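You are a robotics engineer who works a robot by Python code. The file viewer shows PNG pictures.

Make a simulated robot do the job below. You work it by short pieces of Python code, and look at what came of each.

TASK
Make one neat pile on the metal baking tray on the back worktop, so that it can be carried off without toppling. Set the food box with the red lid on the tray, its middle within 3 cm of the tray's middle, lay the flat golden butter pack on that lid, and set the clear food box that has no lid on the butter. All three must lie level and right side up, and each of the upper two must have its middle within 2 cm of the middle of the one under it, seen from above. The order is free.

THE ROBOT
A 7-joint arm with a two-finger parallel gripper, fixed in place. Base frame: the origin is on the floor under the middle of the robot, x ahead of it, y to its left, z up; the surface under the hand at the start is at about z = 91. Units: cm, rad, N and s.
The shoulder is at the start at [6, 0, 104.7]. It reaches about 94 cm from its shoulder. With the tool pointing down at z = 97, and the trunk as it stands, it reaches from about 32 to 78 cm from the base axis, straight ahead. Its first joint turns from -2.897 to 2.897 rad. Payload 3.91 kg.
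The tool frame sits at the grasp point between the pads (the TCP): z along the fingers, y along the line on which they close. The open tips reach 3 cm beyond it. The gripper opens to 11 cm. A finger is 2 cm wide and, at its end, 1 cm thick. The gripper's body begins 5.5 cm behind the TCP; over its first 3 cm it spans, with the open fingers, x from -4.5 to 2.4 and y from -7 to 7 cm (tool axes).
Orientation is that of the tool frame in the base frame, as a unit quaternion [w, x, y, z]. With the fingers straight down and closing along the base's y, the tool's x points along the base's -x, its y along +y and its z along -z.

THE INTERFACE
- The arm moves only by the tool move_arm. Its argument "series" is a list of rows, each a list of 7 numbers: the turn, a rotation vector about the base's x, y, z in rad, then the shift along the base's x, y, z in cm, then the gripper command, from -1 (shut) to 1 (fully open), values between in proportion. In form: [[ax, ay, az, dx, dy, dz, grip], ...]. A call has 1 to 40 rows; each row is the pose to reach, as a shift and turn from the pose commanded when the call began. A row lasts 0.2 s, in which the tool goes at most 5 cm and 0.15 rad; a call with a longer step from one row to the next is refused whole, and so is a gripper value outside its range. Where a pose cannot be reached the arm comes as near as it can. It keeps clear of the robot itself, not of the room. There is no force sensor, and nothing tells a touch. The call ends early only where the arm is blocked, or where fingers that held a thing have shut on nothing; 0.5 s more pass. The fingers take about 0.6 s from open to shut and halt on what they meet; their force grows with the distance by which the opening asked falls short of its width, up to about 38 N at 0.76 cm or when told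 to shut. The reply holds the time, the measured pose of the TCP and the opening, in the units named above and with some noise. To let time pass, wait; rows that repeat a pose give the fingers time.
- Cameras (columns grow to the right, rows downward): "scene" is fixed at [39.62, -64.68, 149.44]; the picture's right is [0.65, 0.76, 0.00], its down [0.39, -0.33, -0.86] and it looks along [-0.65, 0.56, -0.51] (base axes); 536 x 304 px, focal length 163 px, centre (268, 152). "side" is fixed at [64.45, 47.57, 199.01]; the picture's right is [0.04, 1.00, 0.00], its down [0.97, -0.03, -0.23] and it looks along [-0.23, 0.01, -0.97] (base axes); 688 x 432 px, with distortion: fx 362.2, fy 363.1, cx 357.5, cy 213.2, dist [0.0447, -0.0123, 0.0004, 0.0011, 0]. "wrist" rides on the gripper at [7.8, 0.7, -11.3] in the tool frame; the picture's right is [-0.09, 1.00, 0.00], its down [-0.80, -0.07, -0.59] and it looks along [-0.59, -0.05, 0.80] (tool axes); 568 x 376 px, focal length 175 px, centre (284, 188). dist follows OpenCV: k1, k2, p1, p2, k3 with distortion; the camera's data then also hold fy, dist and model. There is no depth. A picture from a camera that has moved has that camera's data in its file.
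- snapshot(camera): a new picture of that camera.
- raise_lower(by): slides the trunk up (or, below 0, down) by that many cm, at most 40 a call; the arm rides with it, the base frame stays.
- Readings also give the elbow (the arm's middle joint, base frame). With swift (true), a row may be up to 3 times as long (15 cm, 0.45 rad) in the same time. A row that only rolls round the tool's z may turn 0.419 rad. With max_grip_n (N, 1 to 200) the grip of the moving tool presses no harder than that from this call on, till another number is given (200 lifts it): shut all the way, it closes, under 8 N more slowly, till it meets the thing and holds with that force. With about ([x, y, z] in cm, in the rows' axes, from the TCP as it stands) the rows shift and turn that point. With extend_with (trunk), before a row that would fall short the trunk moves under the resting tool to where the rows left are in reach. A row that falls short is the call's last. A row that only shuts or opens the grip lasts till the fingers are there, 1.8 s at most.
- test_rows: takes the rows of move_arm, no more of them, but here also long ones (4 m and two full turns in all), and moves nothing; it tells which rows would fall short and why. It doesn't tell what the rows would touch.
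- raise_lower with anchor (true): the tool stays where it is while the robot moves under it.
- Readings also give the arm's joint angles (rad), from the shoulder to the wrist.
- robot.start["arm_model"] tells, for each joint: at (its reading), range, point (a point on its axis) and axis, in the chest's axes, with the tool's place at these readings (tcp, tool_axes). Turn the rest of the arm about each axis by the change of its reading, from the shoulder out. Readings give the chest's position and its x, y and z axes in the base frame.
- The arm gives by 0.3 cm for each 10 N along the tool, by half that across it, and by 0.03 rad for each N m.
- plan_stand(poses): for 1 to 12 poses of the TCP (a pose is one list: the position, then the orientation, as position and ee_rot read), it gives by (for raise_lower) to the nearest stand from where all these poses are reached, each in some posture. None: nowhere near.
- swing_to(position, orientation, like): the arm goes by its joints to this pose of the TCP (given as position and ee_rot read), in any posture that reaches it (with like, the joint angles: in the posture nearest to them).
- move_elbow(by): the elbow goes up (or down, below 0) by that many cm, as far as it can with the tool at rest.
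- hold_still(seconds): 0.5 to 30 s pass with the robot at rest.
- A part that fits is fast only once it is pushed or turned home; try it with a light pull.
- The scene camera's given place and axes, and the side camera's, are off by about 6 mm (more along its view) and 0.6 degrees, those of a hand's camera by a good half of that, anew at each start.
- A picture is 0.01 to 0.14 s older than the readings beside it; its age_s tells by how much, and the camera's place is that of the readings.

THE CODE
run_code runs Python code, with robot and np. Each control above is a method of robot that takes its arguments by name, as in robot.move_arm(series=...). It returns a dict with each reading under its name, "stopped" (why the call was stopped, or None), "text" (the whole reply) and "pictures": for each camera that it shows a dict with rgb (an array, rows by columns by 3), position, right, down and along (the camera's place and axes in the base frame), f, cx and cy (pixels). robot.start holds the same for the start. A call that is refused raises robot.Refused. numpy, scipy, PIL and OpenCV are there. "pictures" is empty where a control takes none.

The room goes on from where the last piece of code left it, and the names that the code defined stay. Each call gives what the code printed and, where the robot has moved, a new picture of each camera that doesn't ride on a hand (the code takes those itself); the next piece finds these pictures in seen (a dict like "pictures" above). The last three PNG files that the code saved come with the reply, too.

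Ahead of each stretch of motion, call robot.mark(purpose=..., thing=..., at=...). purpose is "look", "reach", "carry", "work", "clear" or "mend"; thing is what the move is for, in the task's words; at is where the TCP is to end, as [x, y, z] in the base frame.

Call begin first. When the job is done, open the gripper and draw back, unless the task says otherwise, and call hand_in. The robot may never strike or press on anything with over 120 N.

Request:
begin()

```text
The code runs in /workdir/runs/start0.
clock: 0.0
position: [17.7, 39.94, 115.67]
ee_rot: [-0.001, 0.001, 1.0, 0.0]
finger_gap: 10.99
joint angles: [-1.321, 0.082, -0.037, 1.773, 0.003, 1.286, 1.285]
elbow: [7.79, 6.67, 142.29]
trunk travel left (down, up): [-49.2, 11.8]
chest position: [-0.09, 0.02, 104.77]
chest axes: [[1.0, 0.0, 0.0], [0.0, 1.0, -0.0002], [0.0, 0.0002, 1.0]]
at 0 s; pictures: scene, side
```

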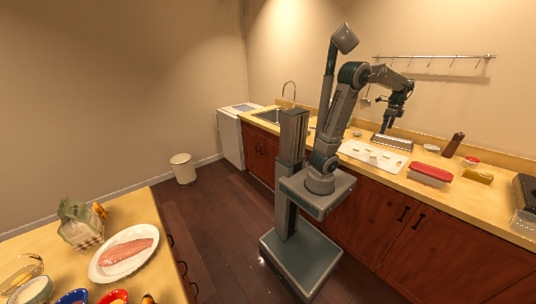

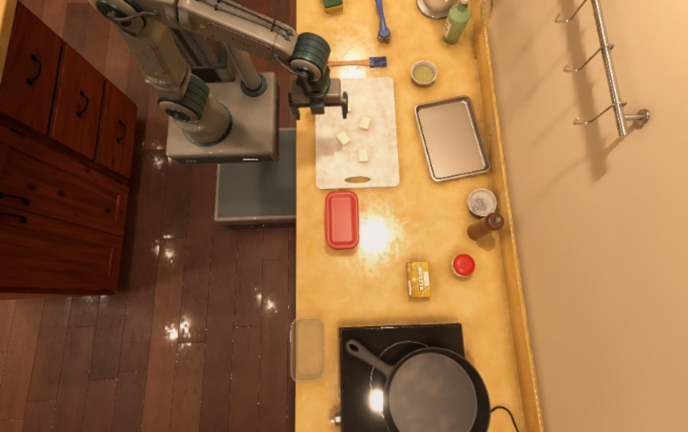

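```python
from PIL import Image
import cv2
print(robot.start.keys())
print(robot.start['arm_model'])
P={}
for c in ['scene','side','wrist']:
    r=robot.snapshot(camera=c)
    P[c]=r['pictures'][c]
    print(c,{k:v for k,v in P[c].items() if k!='rgb'})
def up(im,name,box=None,s=3):
    I=Image.fromarray(np.asarray(im).astype(np.uint8))
    if box: I=I.crop(box)
    I=I.resize((int(I.width*s),int(I.height*s)),Image.BICUBIC); I.save(name)
up(P['side']['rgb'],'a.png',(270,60,540,400),4)
up(P['scene']['rgb'],'b.png',(336,100,536,260),6)
up(P['wrist']['rgb'],'c.png',None,2)
```

```text
dict_keys(['stopped', 'text', 'clock', 'position', 'ee_rot', 'finger_gap', 'joint angles', 'elbow', 'trunk travel left (down, up)', 'chest position', 'chest axes', 'pictures', 'arm_model'])
{'at': [-1.32087, 0.08168, -0.03613, 1.77308, 0.00314, 1.28666, 1.28386], 'range': [[-2.86234, 2.86234], [-1.46608, 2.05949], [-2.56563, 2.56563], [0.03491, 2.56563], [-2.86234, 2.86234], [-2.00713, 2.00713], [-3.00197, 3.00197]], 'point': [[6.0, -0.02, -15.99], [6.0, -0.02, 0.01], [6.23, 0.88, 11.37], [7.83, 6.59, 37.57], [11.16, 17.92, 38.07], [17.62, 39.84, 31.4], [17.62, 39.84, 24.4]], 'axis': [[0.0, 0.0002, -1.0], [-0.9689, 0.2473, 0.0001], [0.0202, 0.0789, 0.9967], [-0.9594, 0.282, -0.0029], [0.2715, 0.9208, -0.28], [-0.9592, 0.2829, 0.0002], [-0.0001, 0.0003, -1.0]], 'slides': [False, False, False, False, False, False, False], 'tcp': [17.62, 39.85, 10.9], 'tool_axes': [[-1.0, -0.0002, 0.0001], [-0.0002, 1.0, 0.0003], [-0.0001, 0.0003, -1.0]]}
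scene {'position': array([ 39.62, -64.68, 149.44]), 'right': array([0.6504, 0.7596, 0.    ]), 'down': array([ 0.3882, -0.3324, -0.8595]), 'along': array([-0.6529,  0.559 , -0.5111]), 'f': 163.0, 'cx': 268.0, 'cy': 152.0, 'age_s': 0.091}
side {'position': array([ 64.45,  47.57, 199.01]), 'right': array([0.0358, 0.9994, 0.    ]), 'down': array([ 0.9718, -0.0348, -0.2334]), 'along': array([-0.2333,  0.0084, -0.9724]), 'f': 362.2, 'cx': 357.5, 'cy': 213.2, 'fy': 363.1, 'dist': array([ 0.0447, -0.0123,  0.0004,  0.0011,  0.    ]), 'model': 'radial', 'age_s': 0.057}
wrist {'position': array([  9.72,  40.49, 126.89]), 'right': array([8.87e-02, 9.96e-01, 5.00e-04]), 'down': array([ 0.801 , -0.0716,  0.5943]), 'along': array([ 0.592 , -0.0523, -0.8042]), 'f': 175.2, 'cx': 284.0, 'cy': 188.0, 'age_s': 0.025}
at 0 s; pictures: a.png, b.png, c.png
```

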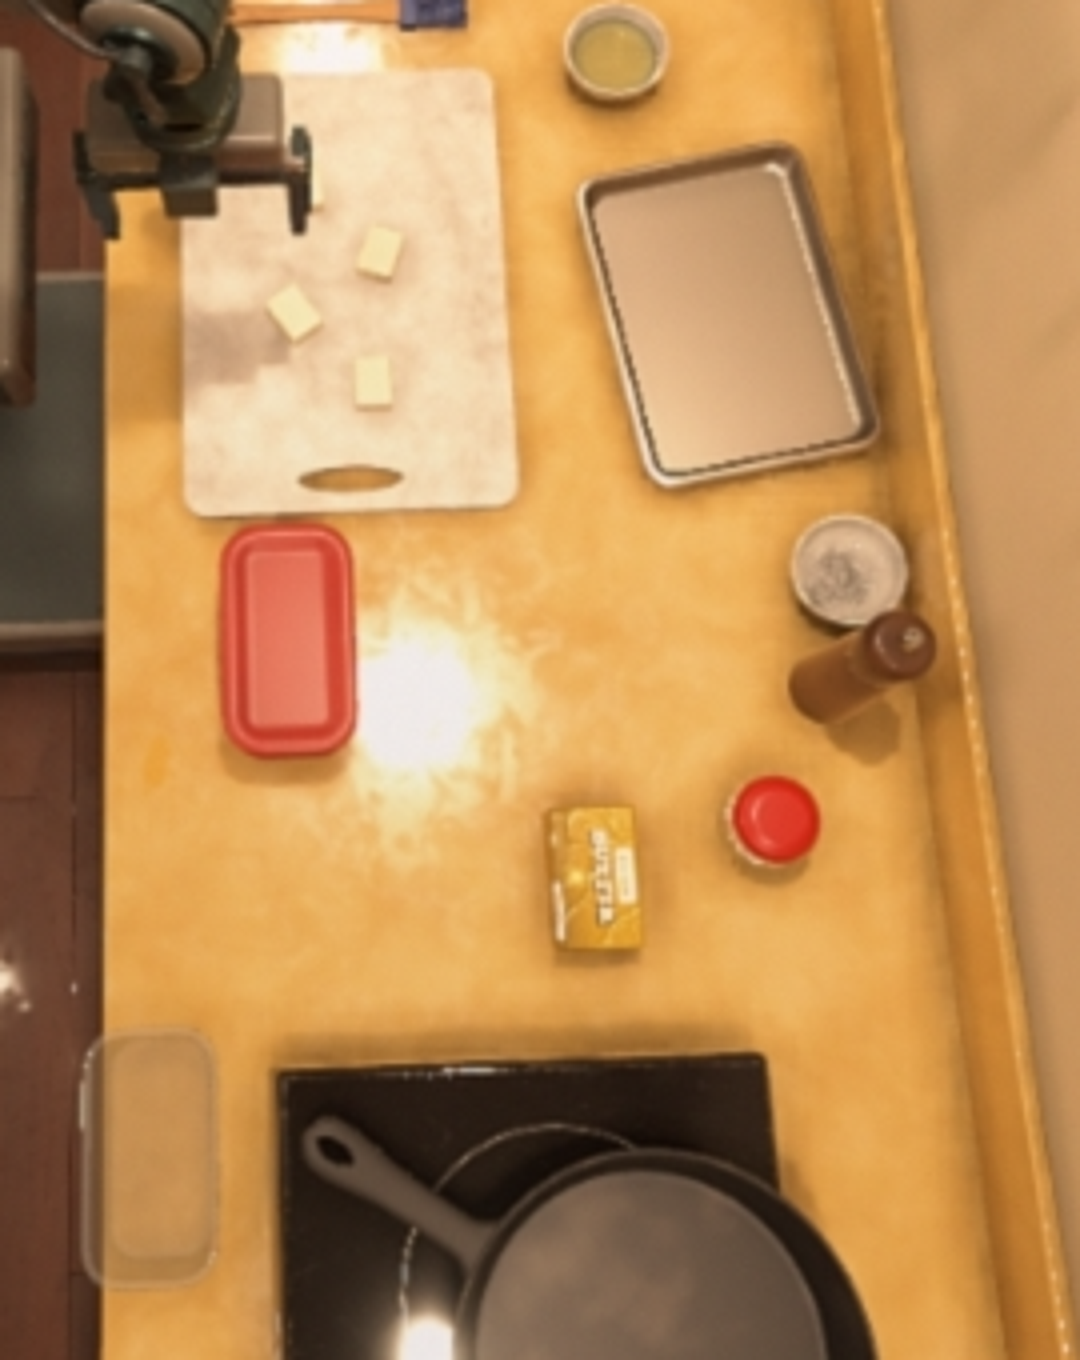

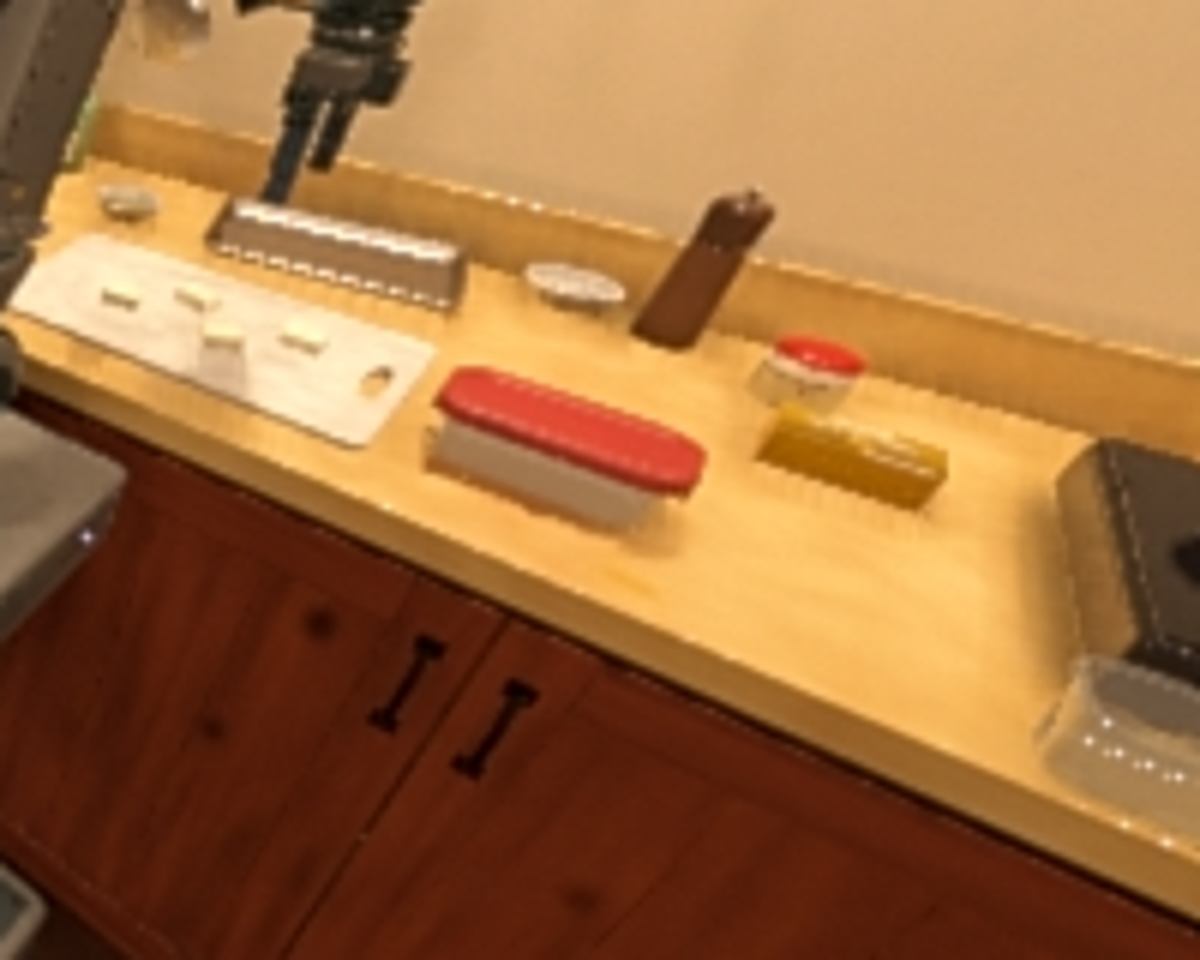

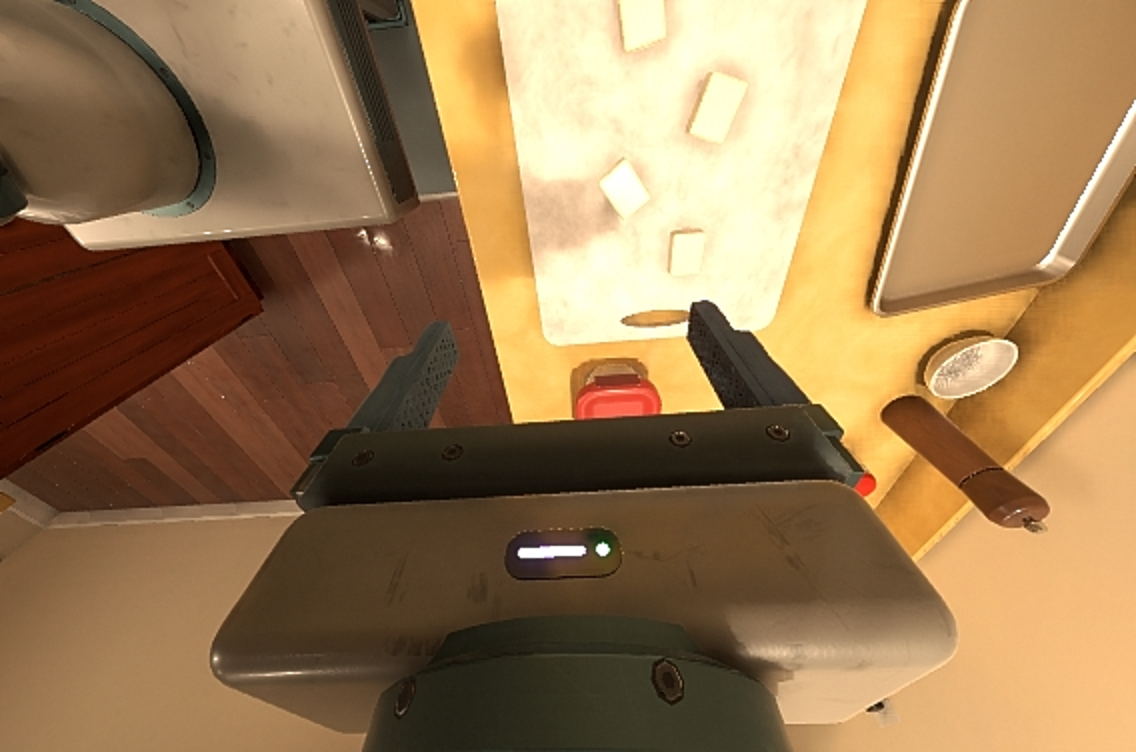

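```python
def ray(c,u,v):
    fx=c['f']; fy=c.get('fy',fx)
    if 'dist' in c:
        K=np.array([[fx,0,c['cx']],[0,fy,c['cy']],[0,0,1]])
        x,y=cv2.undistortPoints(np.array([[[u,v]]],float),K,np.array(c['dist'],float))[0,0]
    else: x,y=(u-c['cx'])/fx,(v-c['cy'])/fy
    d=x*np.array(c['right'])+y*np.array(c['down'])+np.array(c['along'])
    return np.array(c['position'],float),d/np.linalg.norm(d)
def atz(c,u,v,z):
    o,d=ray(c,u,v); return o+d*(z-o[2])/d[2]
def proj(c,p):
    q=np.array(p,float)-c['position']
    X=np.array([q@c['right'],q@c['down'],q@c['along']]).T
    x,y=X[...,0]/X[...,2],X[...,1]/X[...,2]
    if 'dist' in c:
        k1,k2,p1,p2,k3=c['dist']; r2=x*x+y*y; s=1+k1*r2+k2*r2**2+k3*r2**3
        x,y=x*s+2*p1*x*y+p2*(r2+2*x*x),y*s+p1*(r2+2*y*y)+2*p2*x*y
    return np.array([c['f']*x+c['cx'],c.get('fy',c['f'])*y+c['cy']]).T
def tri(*obs):
    A=np.zeros((3,3));b=np.zeros(3);R=[]
    for c,u,v in obs:
        o,d=ray(c,u,v);M=np.eye(3)-np.outer(d,d);A+=M;b+=M@o;R.append((o,M))
    p=np.linalg.solve(A,b)
    return p.round(2),[round(float(np.linalg.norm(M@(p-o))),2) for o,M in R]
def avg(cam,n=8):
    ims=[];
    for i in range(n):
        c=robot.snapshot(camera=cam)['pictures'][cam]; ims.append(c['rgb'].astype(float))
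    c=dict(c); c['rgb']=np.mean(ims,0).round().astype(np.uint8); return c
from PIL import ImageDraw
def zoom(c,name,box,s,step=10,pts=None,polys=None,gam=1):
    im=(255*(c['rgb']/255.)**gam).astype(np.uint8)
    I=Image.fromarray(im).crop(box); I=I.resize((I.width*s,I.height*s),Image.BICUBIC)
    D=ImageDraw.Draw(I)
    for u in range((box[0]//step+1)*step,box[2],step):
        x=(u-box[0])*s; D.line([(x,0),(x,8)],fill=(0,255,255)); D.text((x+2,8),str(u),fill=(0,255,255))
    for v in range((box[1]//step+1)*step,box[3],step):
        y=(v-box[1])*s; D.line([(0,y),(8,y)],fill=(0,255,255)); D.text((10,y-4),str(v),fill=(0,255,255))
    for p in (pts if pts is not None else []):
        u,v=proj(c,p); x,y=(u-box[0])*s,(v-box[1])*s; D.ellipse([x-3,y-3,x+3,y+3],outline=(0,0,255))
    for pl in (polys or []):
        uv=proj(c,np.array(pl)); xy=[((u-box[0])*s,(v-box[1])*s) for u,v in uv]; D.line(xy+xy[:1],fill=(0,80,255))
    if name: I.save(name)
    return I
S0=avg('side');C0=avg('scene');W0=avg('wrist',4)
zoom(S0,'a.png',(310,180,450,310),8)
zoom(S0,'b.png',(275,305,355,395),12)
zoom(C0,'c.png',(396,140,536,245),9)
print(robot.snapshot(camera='side')['text'])
```

```text
taken
at 0 s; pictures: a.png, b.png, c.png
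```

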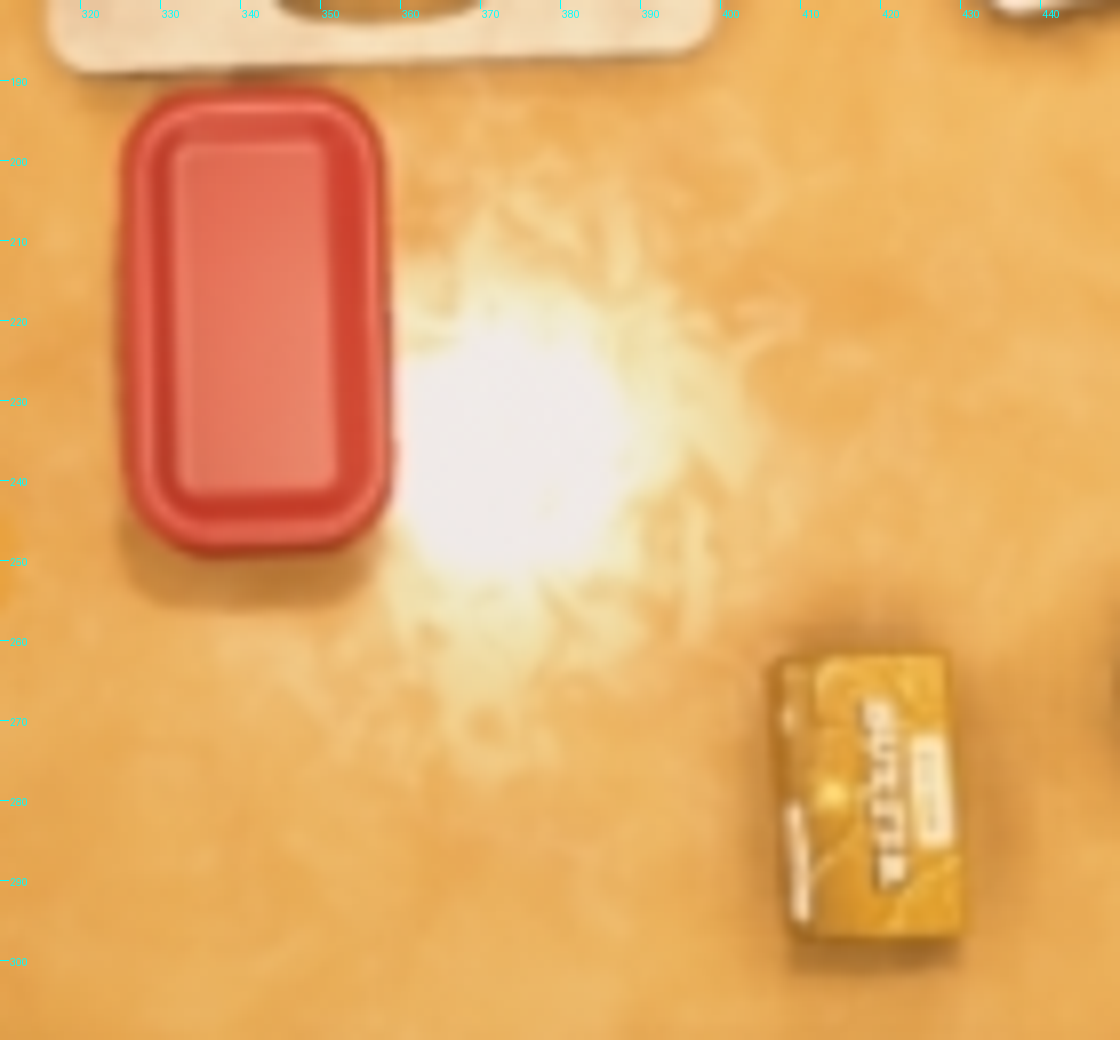

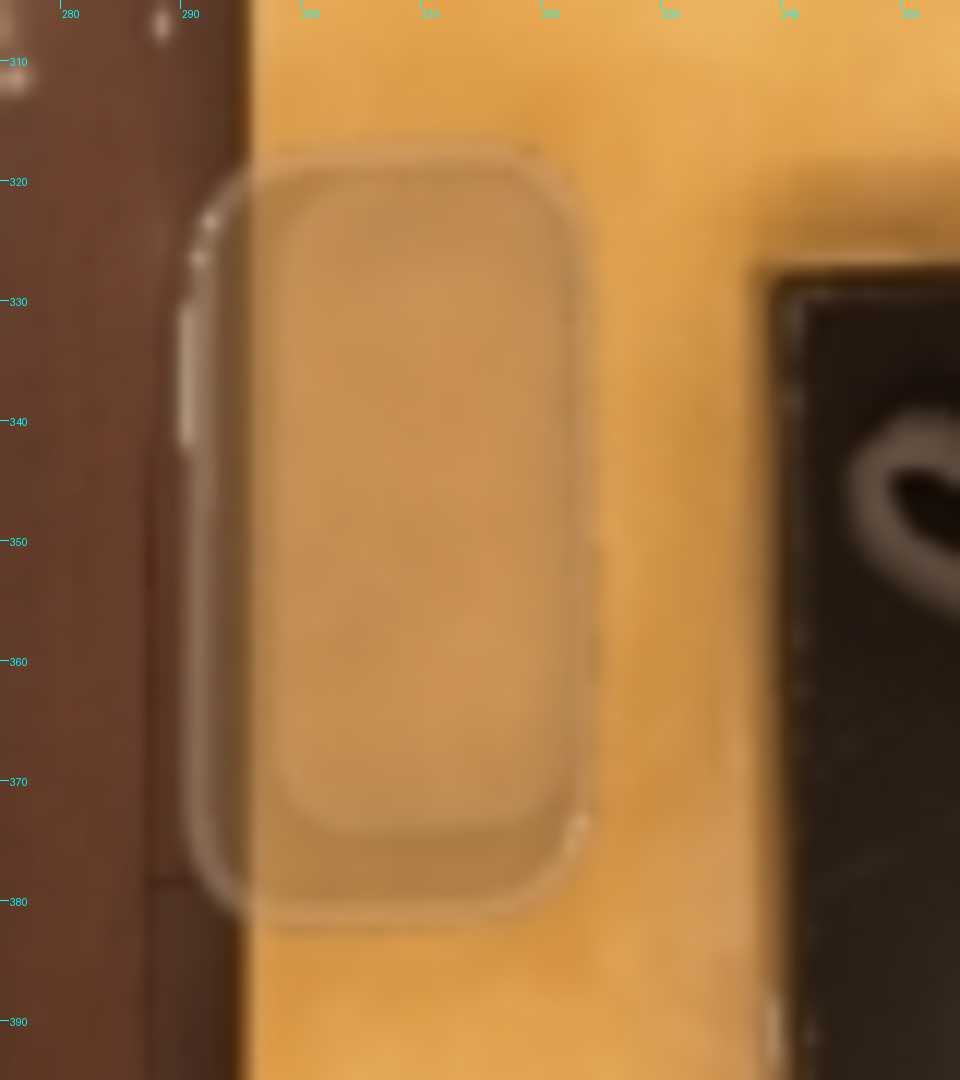

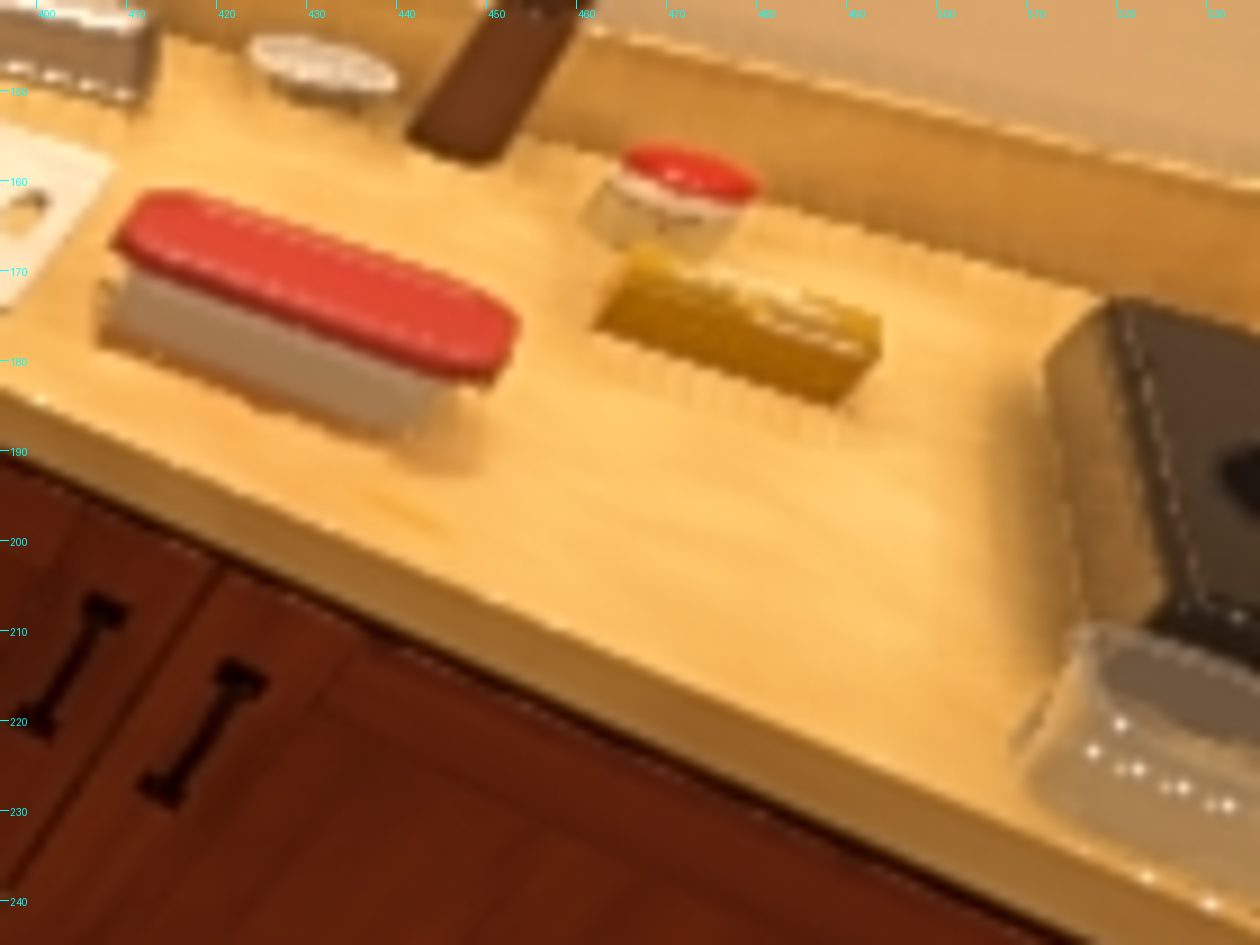

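```python
zoom(S0,'a.png',(280,55,500,225),5)
zoom(W0,'b.png',(240,0,568,280),4,step=20)
zoom(C0,'c.png',(330,90,470,195),9)
print('lid c',tri((S0,342,220.3),(C0,431.5,171)))
print('butter top',tri((S0,419.3,279.3),(C0,479.3,174)))
print('jar',tri((S0,464,264.8),(C0,472.7,158.8)))
print('mill',tri((S0,498,219.3),(C0,461.5,132.3),(W0,519,263.5)))
print('hole',tri((S0,357.5,179.5),(C0,398.8,163.5),(W0,328.5,159)))
for n,z,l in [('lid',96,[(325,220),(359,220),(342,190.8),(342,249.5)]),('butter',94,[(409,262),(428.3,261.7),(430.5,297),(410.8,297.3)]),('clear',96,[(290,350),(325,350),(307,317),(307,382.5)]),('tray',93,[(414,105),(468,95),(491,170),(433,184)]),('edge',91,[(296,130),(296,400)])]:
    print(n,[atz(S0,u,v,z).round(1).tolist() for u,v in l])
```

```text
lid c (array([42.77, 43.86, 97.87]), [0.65, 0.65])
butter top (array([59.92, 65.01, 95.29]), [0.69, 0.69])
jar (array([56.25, 77.27, 97.73]), [0.42, 0.42])
mill (array([ 46.16,  83.77, 108.66]), [0.53, 0.78, 0.64])
hole (array([28.6 , 48.82, 92.55]), [0.35, 0.76, 0.52])
lid [[41.4, 38.9, 96.0], [41.8, 48.8, 96.0], [32.8, 44.1, 96.0], [50.2, 43.7, 96.0]]
butter [[54.2, 62.8, 94.0], [54.3, 68.3, 94.0], [64.2, 68.1, 94.0], [64.1, 62.6, 94.0]]
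clear [[76.5, 29.1, 96.0], [76.8, 38.4, 96.0], [68.2, 33.7, 96.0], [84.5, 33.7, 96.0]]
tray [[3.9, 68.0, 93.0], [1.1, 85.6, 93.0], [26.9, 90.0, 93.0], [30.7, 71.9, 93.0]]
edge [[10.2, 29.6, 91.0], [89.7, 30.0, 91.0]]
at 0 s; pictures: a.png, b.png, c.png
```

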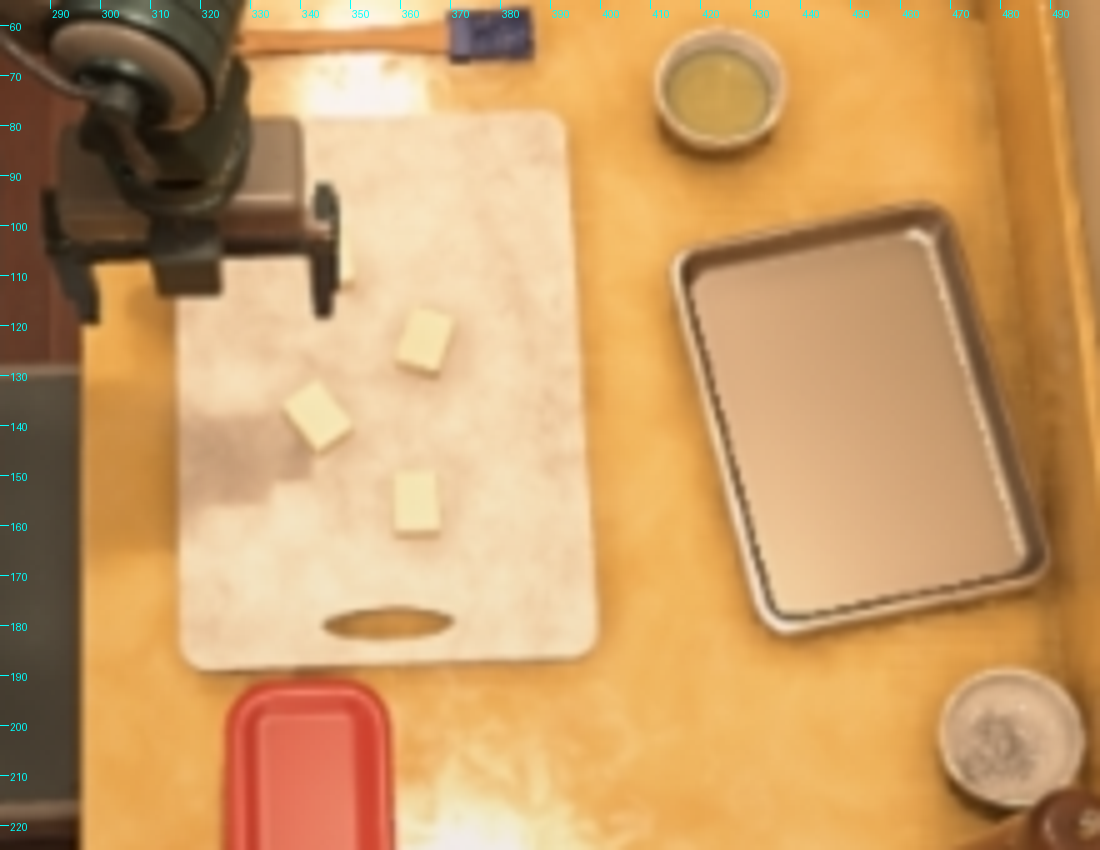

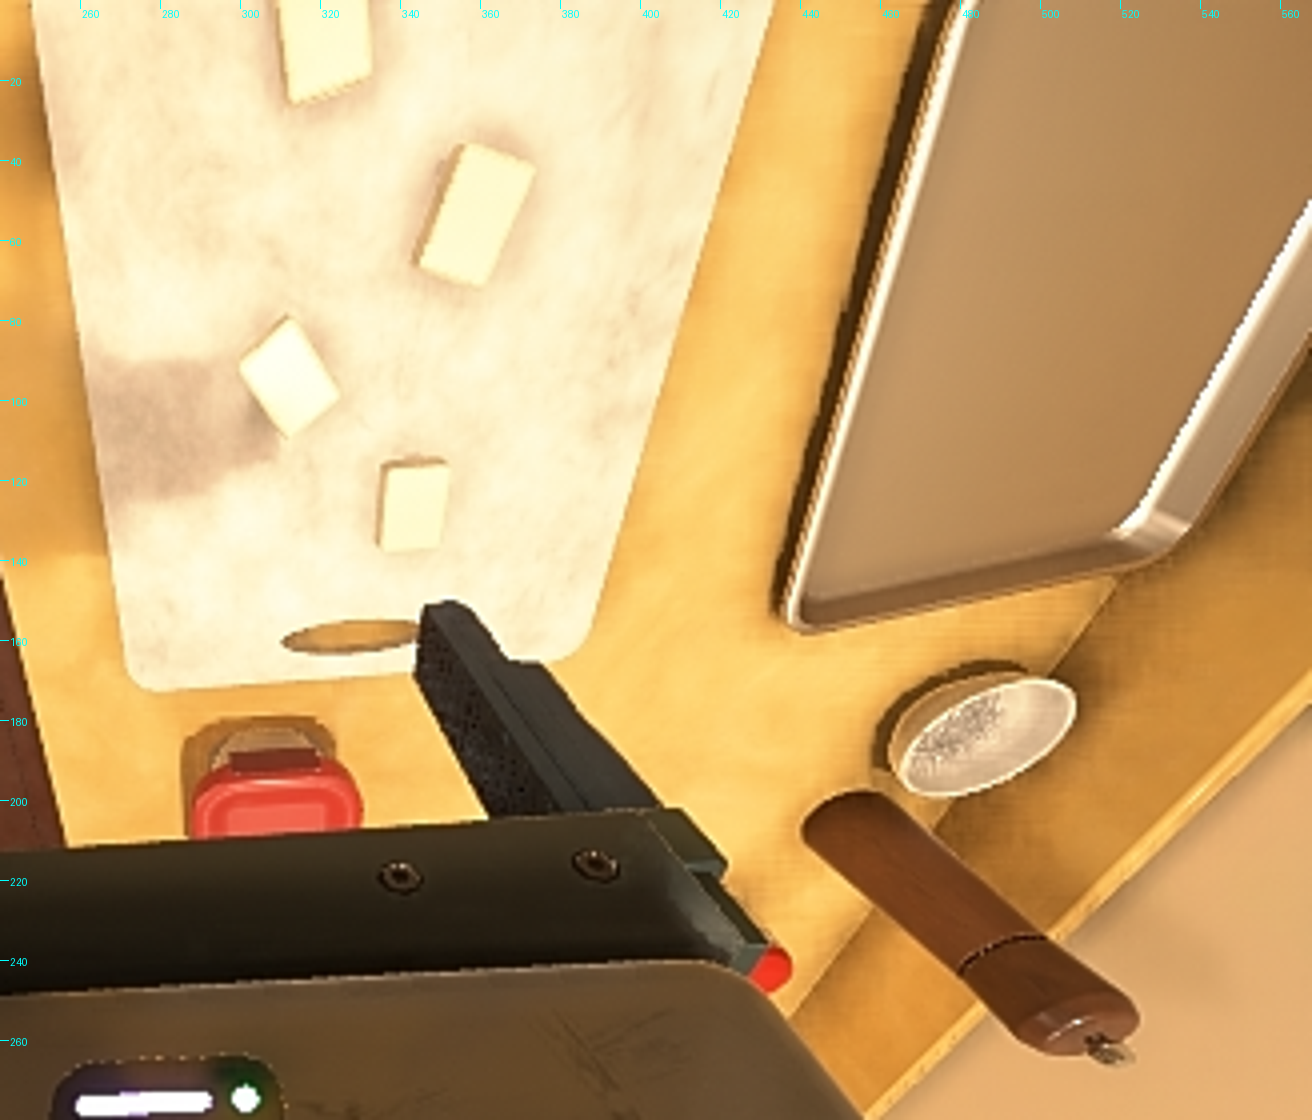

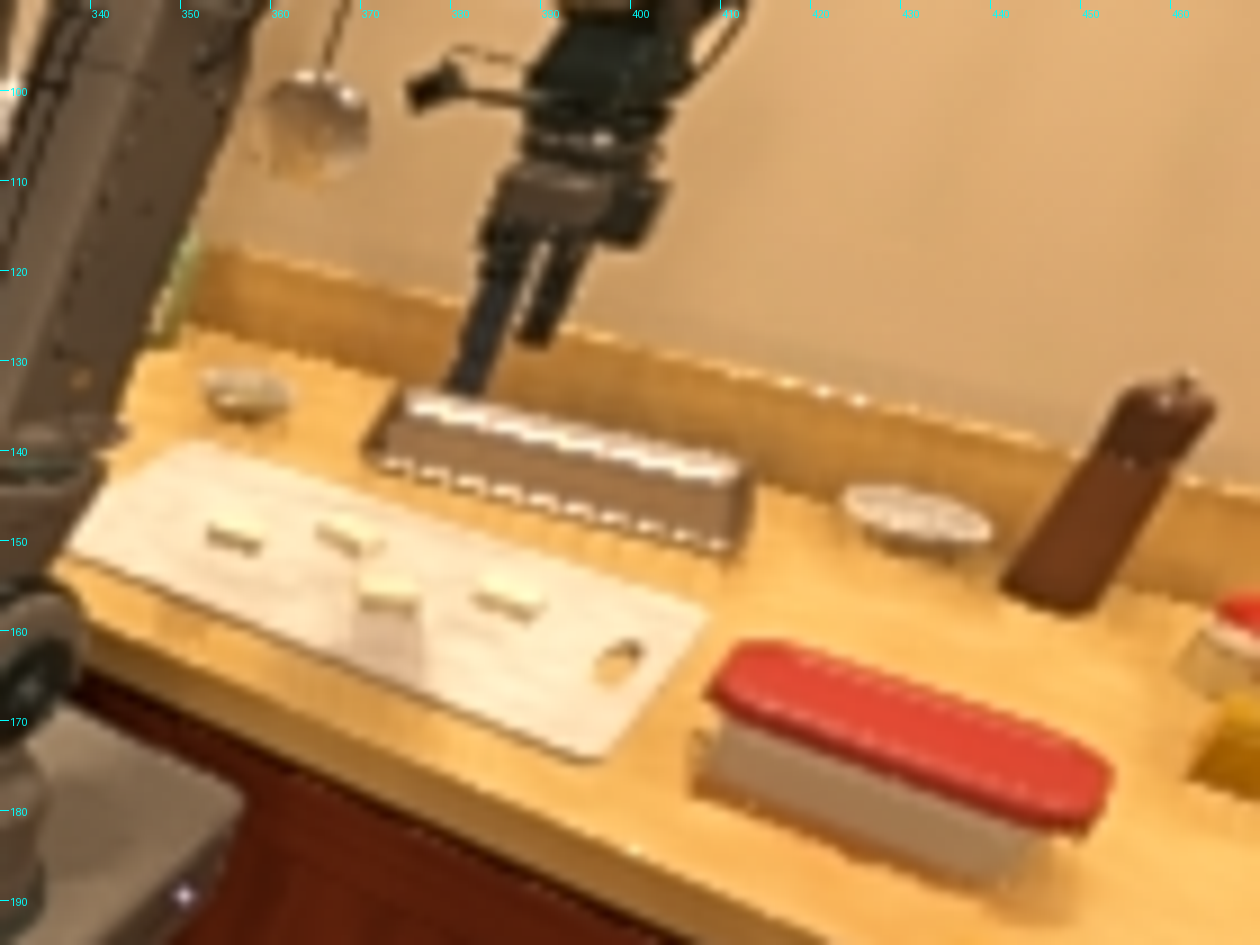

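```python
from scipy.spatial.transform import Rotation as Rot, Slerp
from scipy.optimize import least_squares
def q2R(q): return Rot.from_quat([q[1],q[2],q[3],q[0]])
def R2q(R): x,y,z,w=R.as_quat(); return [w,x,y,z]
Rdown=Rot.from_matrix(np.diag([-1.,1,-1]))
def ori(yaw,tilt): return Rot.from_euler('z',yaw,degrees=True)*Rot.from_euler('y',-tilt,degrees=True)*Rdown
print(ori(0,30).as_matrix().round(2))
for t in (25,30,35):
  for n,p,y in [('red',[42.5,43.9,96.5],0),('tray1',[15.7,79,97],99),('butter',[59.5,65.3,94.5],0),('tray2',[15.7,79,101],99),('clear',[76.5,33.7,96],0),('tray3',[15.7,79,106],99),('tray3up',[15.7,79,110],99)]:
    r=robot.plan_stand(poses=[list(map(float,p))+[float(x) for x in R2q(ori(y,t))]]); print(t,n,r['text'][:200].replace('\n',' | '))
zoom(S0,'a.png',(280,75,360,130),12,pts=[[17.7+dx,39.94+dy,112.67] for dx in(-1,1) for dy in (-6.5,-5.5,5.5,6.5)])
zoom(W0,'b.png',(170,130,420,230),5,pts=[[17.7+dx,39.94+dy,112.67] for dx in(-1,1) for dy in (-6.5,-5.5,5.5,6.5)])
zoom(C0,'c.png',(365,95,415,145),16,pts=[[17.7+dx,39.94+dy,112.67] for dx in(-1,1) for dy in (-6.5,-5.5,5.5,6.5)])
```

```text
[[-0.87  0.    0.5 ]
 [ 0.    1.    0.  ]
 [-0.5   0.   -0.87]]
25 red by: 0.0
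25 tray1 by: None
25 butter by: None
25 tray2 by: None
25 clear by: None
25 tray3 by: None
25 tray3up by: None
30 red by: 0.0
30 tray1 by: None
30 butter by: None
30 tray2 by: None
30 clear by: 0.0
30 tray3 by: None
30 tray3up by: None
35 red by: 0.0
35 tray1 by: 0.0
35 butter by: None
35 tray2 by: 10.0
35 clear by: 0.0
35 tray3 by: 10.0
35 tray3up by: 10.0
at 0 s; pictures: scene, side, a.png, b.png, c.png
```

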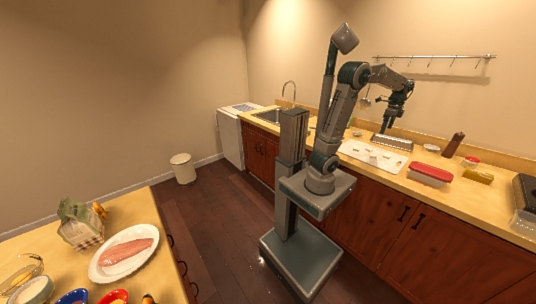

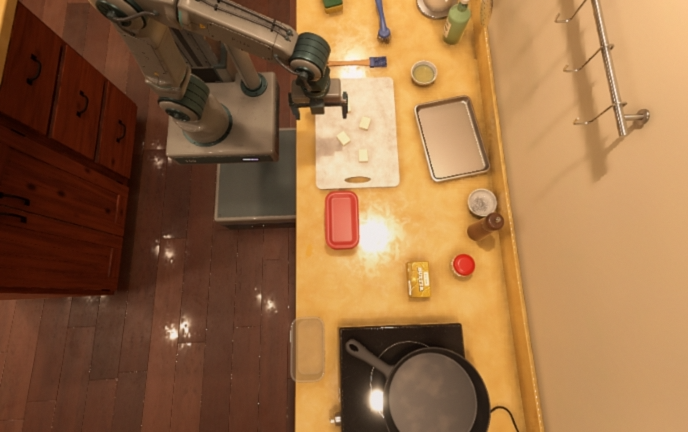

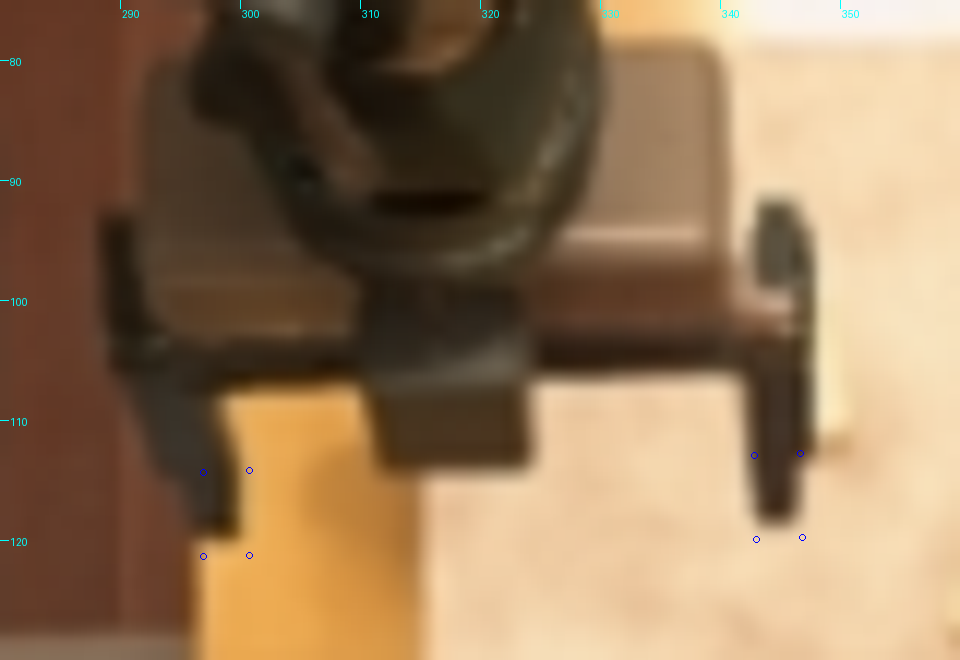

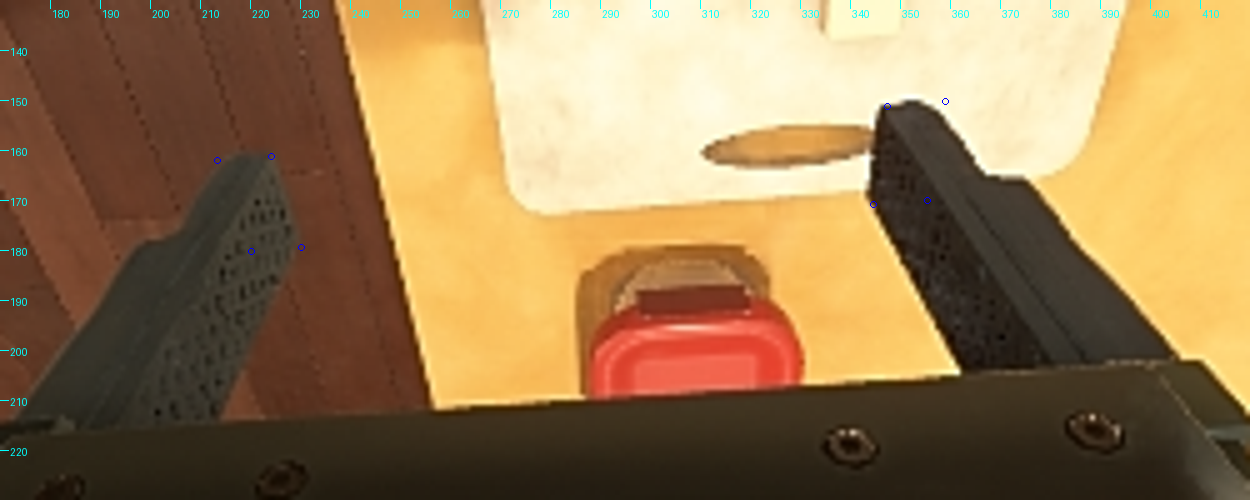

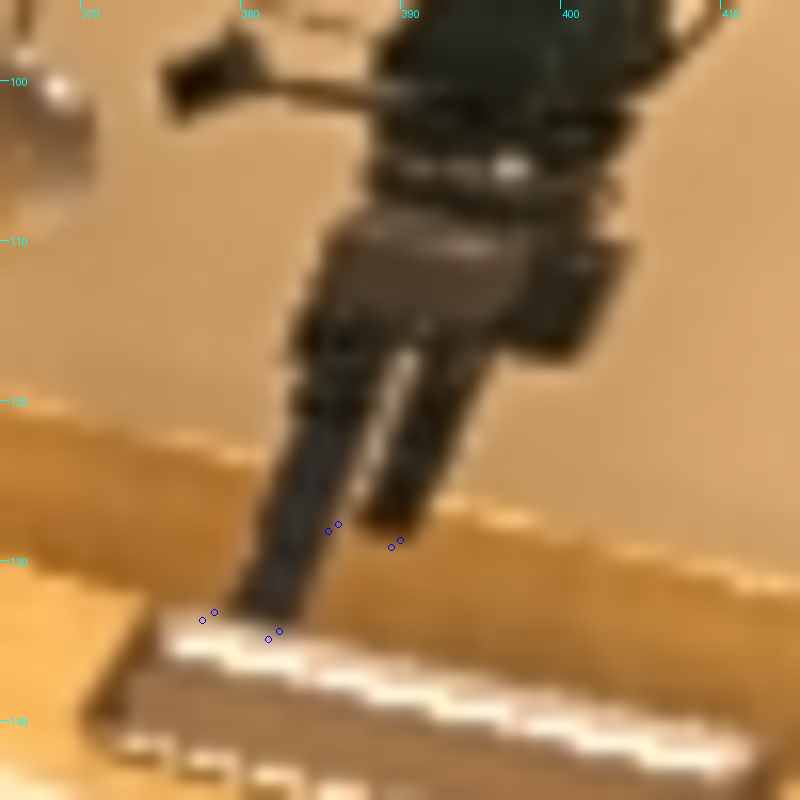

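```python
AM=robot.start['arm_model']
def fk(q,chest=np.array([-0.0,0.0,104.77]),allp=False):
    pts=np.array(AM['point']+[AM['tcp']],float); ax=np.array(AM['axis'],float); T=np.array(AM['tool_axes'],float)
    for i in range(7):
        R=Rot.from_rotvec(ax[i]/np.linalg.norm(ax[i])*(q[i]-AM['at'][i]))
        pts[i+1:]=R.apply(pts[i+1:]-pts[i])+pts[i]
        if i<6: ax[i+1:]=R.apply(ax[i+1:])
        T=R.apply(T)
    return (pts+chest,T.T) if allp else (pts[-1]+chest,T.T)
for q4 in (0.035,0.1,0.2,0.3,0.4,0.5,0.6):
    q=list(AM['at']);q[3]=q4;p,_=fk(q,allp=True);print(q4,np.linalg.norm(p[5]-p[1]).round(2))
cur_p=np.array([17.65,39.9,115.67]);cur_R=Rdown
def trow(p,R,g=1): return [float(x) for x in list((R*cur_R.inv()).as_rotvec())+list(np.array(p)-cur_p)+[g]]
def wd(p,R,sz=104.77): return round(float(np.linalg.norm(np.array(p)-20.5*R.as_matrix()[:,2]-[6,0,sz])),1)
for p,y,t in [([15.7,79,97],99,20),([15.7,79,97],99,25),([15.7,79,97],99,30),([15.7,79,97],99,35),([57,65.3,94],0,55),([57,65.3,94],10,55),([57,65.3,94],20,55),([57,65.3,94],0,70)]:
    r=robot.test_rows(series=[trow(p,ori(y,t))]); print(p,y,t,wd(p,ori(y,t)),r['text'],'\n')
```

```text
0.035 73.12
0.1 73.28
0.2 73.39
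0.3 73.31
0.4 73.05
0.5 72.6
0.6 71.98
[15.7, 79, 97] 99 20 73.8 would fall short: row 1 (row 1: the arm is stretched; short by 0.4 cm and 0.017 rad; the last pose is in reach with the trunk moved by 5.0 cm; with extend_with the robot looks for a place from which the rows are in reach) 

[15.7, 79, 97] 99 25 72.1 every row is in reach 

[15.7, 79, 97] 99 30 70.5 every row is in reach 

[15.7, 79, 97] 99 35 69.0 every row is in reach 

[57, 65.3, 94] 0 55 73.7 every row is in reach 

[57, 65.3, 94] 10 55 71.3 every row is in reach 

[57, 65.3, 94] 20 55 69.2 every row is in reach 

[57, 65.3, 94] 0 70 72.7 every row is in reach
at 0 s; pictures: scene, side
```

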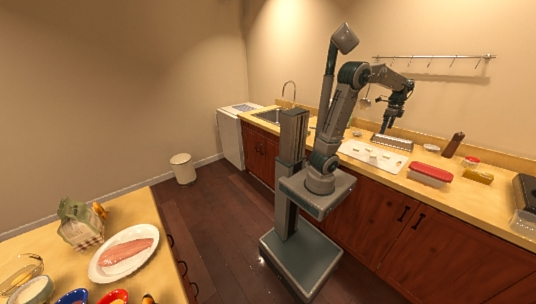

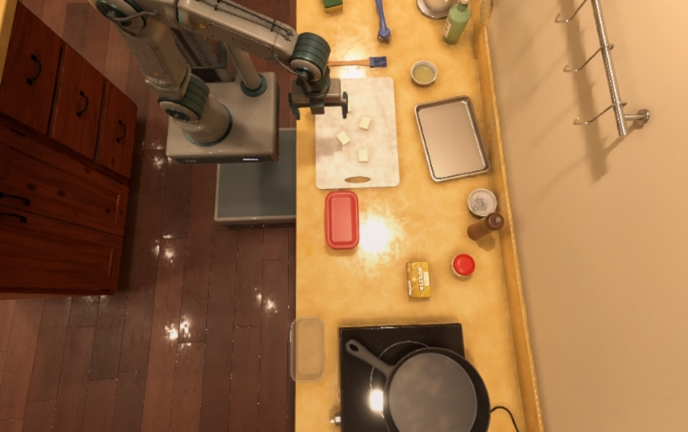

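```python
from scipy.interpolate import PchipInterpolator
cur_p=np.array([17.66,39.9,115.67]);cur_R=Rdown;cur_g=1.0;cur_yt=np.array([0.,0.])
def g_of(gap): return gap/5.5-1
def plan(wps,vmax=4.0,wmax=0.12,ramp=2.5):
    # wps: [x,y,z,yaw,tilt,grip]; smooth path through them, eased at both ends
    W=np.array([list(cur_p)+list(cur_yt)+[cur_g]]+[list(w) for w in wps],float)
    def cost(D): return np.maximum(np.linalg.norm(D[:,:3],axis=1)/vmax,np.radians(np.linalg.norm(D[:,3:5],axis=1))/wmax)
    s=np.r_[0,np.cumsum(cost(np.diff(W,axis=0))+1e-6)]
    X=PchipInterpolator(s,W)(np.linspace(0,s[-1],600))
    S=np.r_[0,np.cumsum(cost(np.diff(X,axis=0))+1e-9)]
    n=max(2,int(np.ceil(S[-1]+ramp)));rr=min(ramp,n/2)
    t=np.linspace(0,n,1000);v=np.minimum(1,np.minimum(t,n-t)/rr);c=np.cumsum(v);c=c/c[-1]*S[-1]
    ss=np.interp(np.arange(1,n+1),t,c)
    Y=np.array([np.interp(ss,S,X[:,k]) for k in range(6)]).T; Y[-1]=W[-1]
    return Y,[trow(y[:3],ori(y[3],y[4]),float(np.clip(y[5],-1,1))) for y in Y]
def show(r):
    R=q2R(r['ee_rot']);print('stopped',r['stopped'],'| t',r['clock'],'pos',r['position'],'cmd',cur_p.round(2),'roterr',(R*cur_R.inv()).as_rotvec().round(3),'gap',r['finger_gap'],'\n q',r['joint angles'],'elbow',r['elbow'],'chest',r['chest position'])
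def go(wps,vmax=4.0,wmax=0.12,ramp=2.5,test=False,**kw):
    global cur_p,cur_R,cur_g,cur_yt,last
    Y,rows=plan(wps,vmax,wmax,ramp)
    t=robot.test_rows(series=rows)['text']
    if test or 'every row is in reach' not in t:
        print(len(rows),t);print(np.c_[Y,[wd(y[:3],ori(y[3],y[4])) for y in Y]].round(1));return None
    last=robot.move_arm(series=rows,**kw)
    cur_p=Y[-1,:3].copy();cur_yt=Y[-1,3:5].copy();cur_R=ori(*cur_yt);cur_g=float(Y[-1,5])
    show(last);return last
np.set_printoptions(suppress=True,linewidth=150)
robot.mark(purpose='reach',thing='food box with the red lid',at=[42.4,43.9,96.7])
go([[38.4,43.9,103.7,0,30,1]])
W1=avg('wrist',4);S1=avg('side');C1=avg('scene')
def rrect(cx,cy,z,L,Wd,yaw,r,n=6):
    P=[]
    for k,(sx,sy) in enumerate([(1,1),(-1,1),(-1,-1),(1,-1)]):
        for a in np.linspace(k*np.pi/2,(k+1)*np.pi/2,n): P.append([sx*(L/2-r)+r*np.cos(a),sy*(Wd/2-r)+r*np.sin(a),0])
    return Rot.from_euler('z',yaw,degrees=True).apply(P)+[cx,cy,z]
zoom(W1,'a.png',(0,0,568,376),2,step=50)
zoom(W1,'b.png',(170,30,420,230),5,polys=[rrect(42.2,43.9,97.3,17.2,9.7,0,2.5)])
```

```text
stopped None | t 2.3 pos [38.21, 43.9, 103.56] cmd [ 38.4  43.9 103.7] roterr [ 0.002 -0.002 -0.001] gap 10.99 
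 q [-1.264, 0.403, -0.199, 1.787, -0.555, 0.78, 1.457] elbow [12.27, 17.14, 138.35] chest [-0.11, 0.02, 104.77]
at 2 s; pictures: scene, side, a.png, b.png
```

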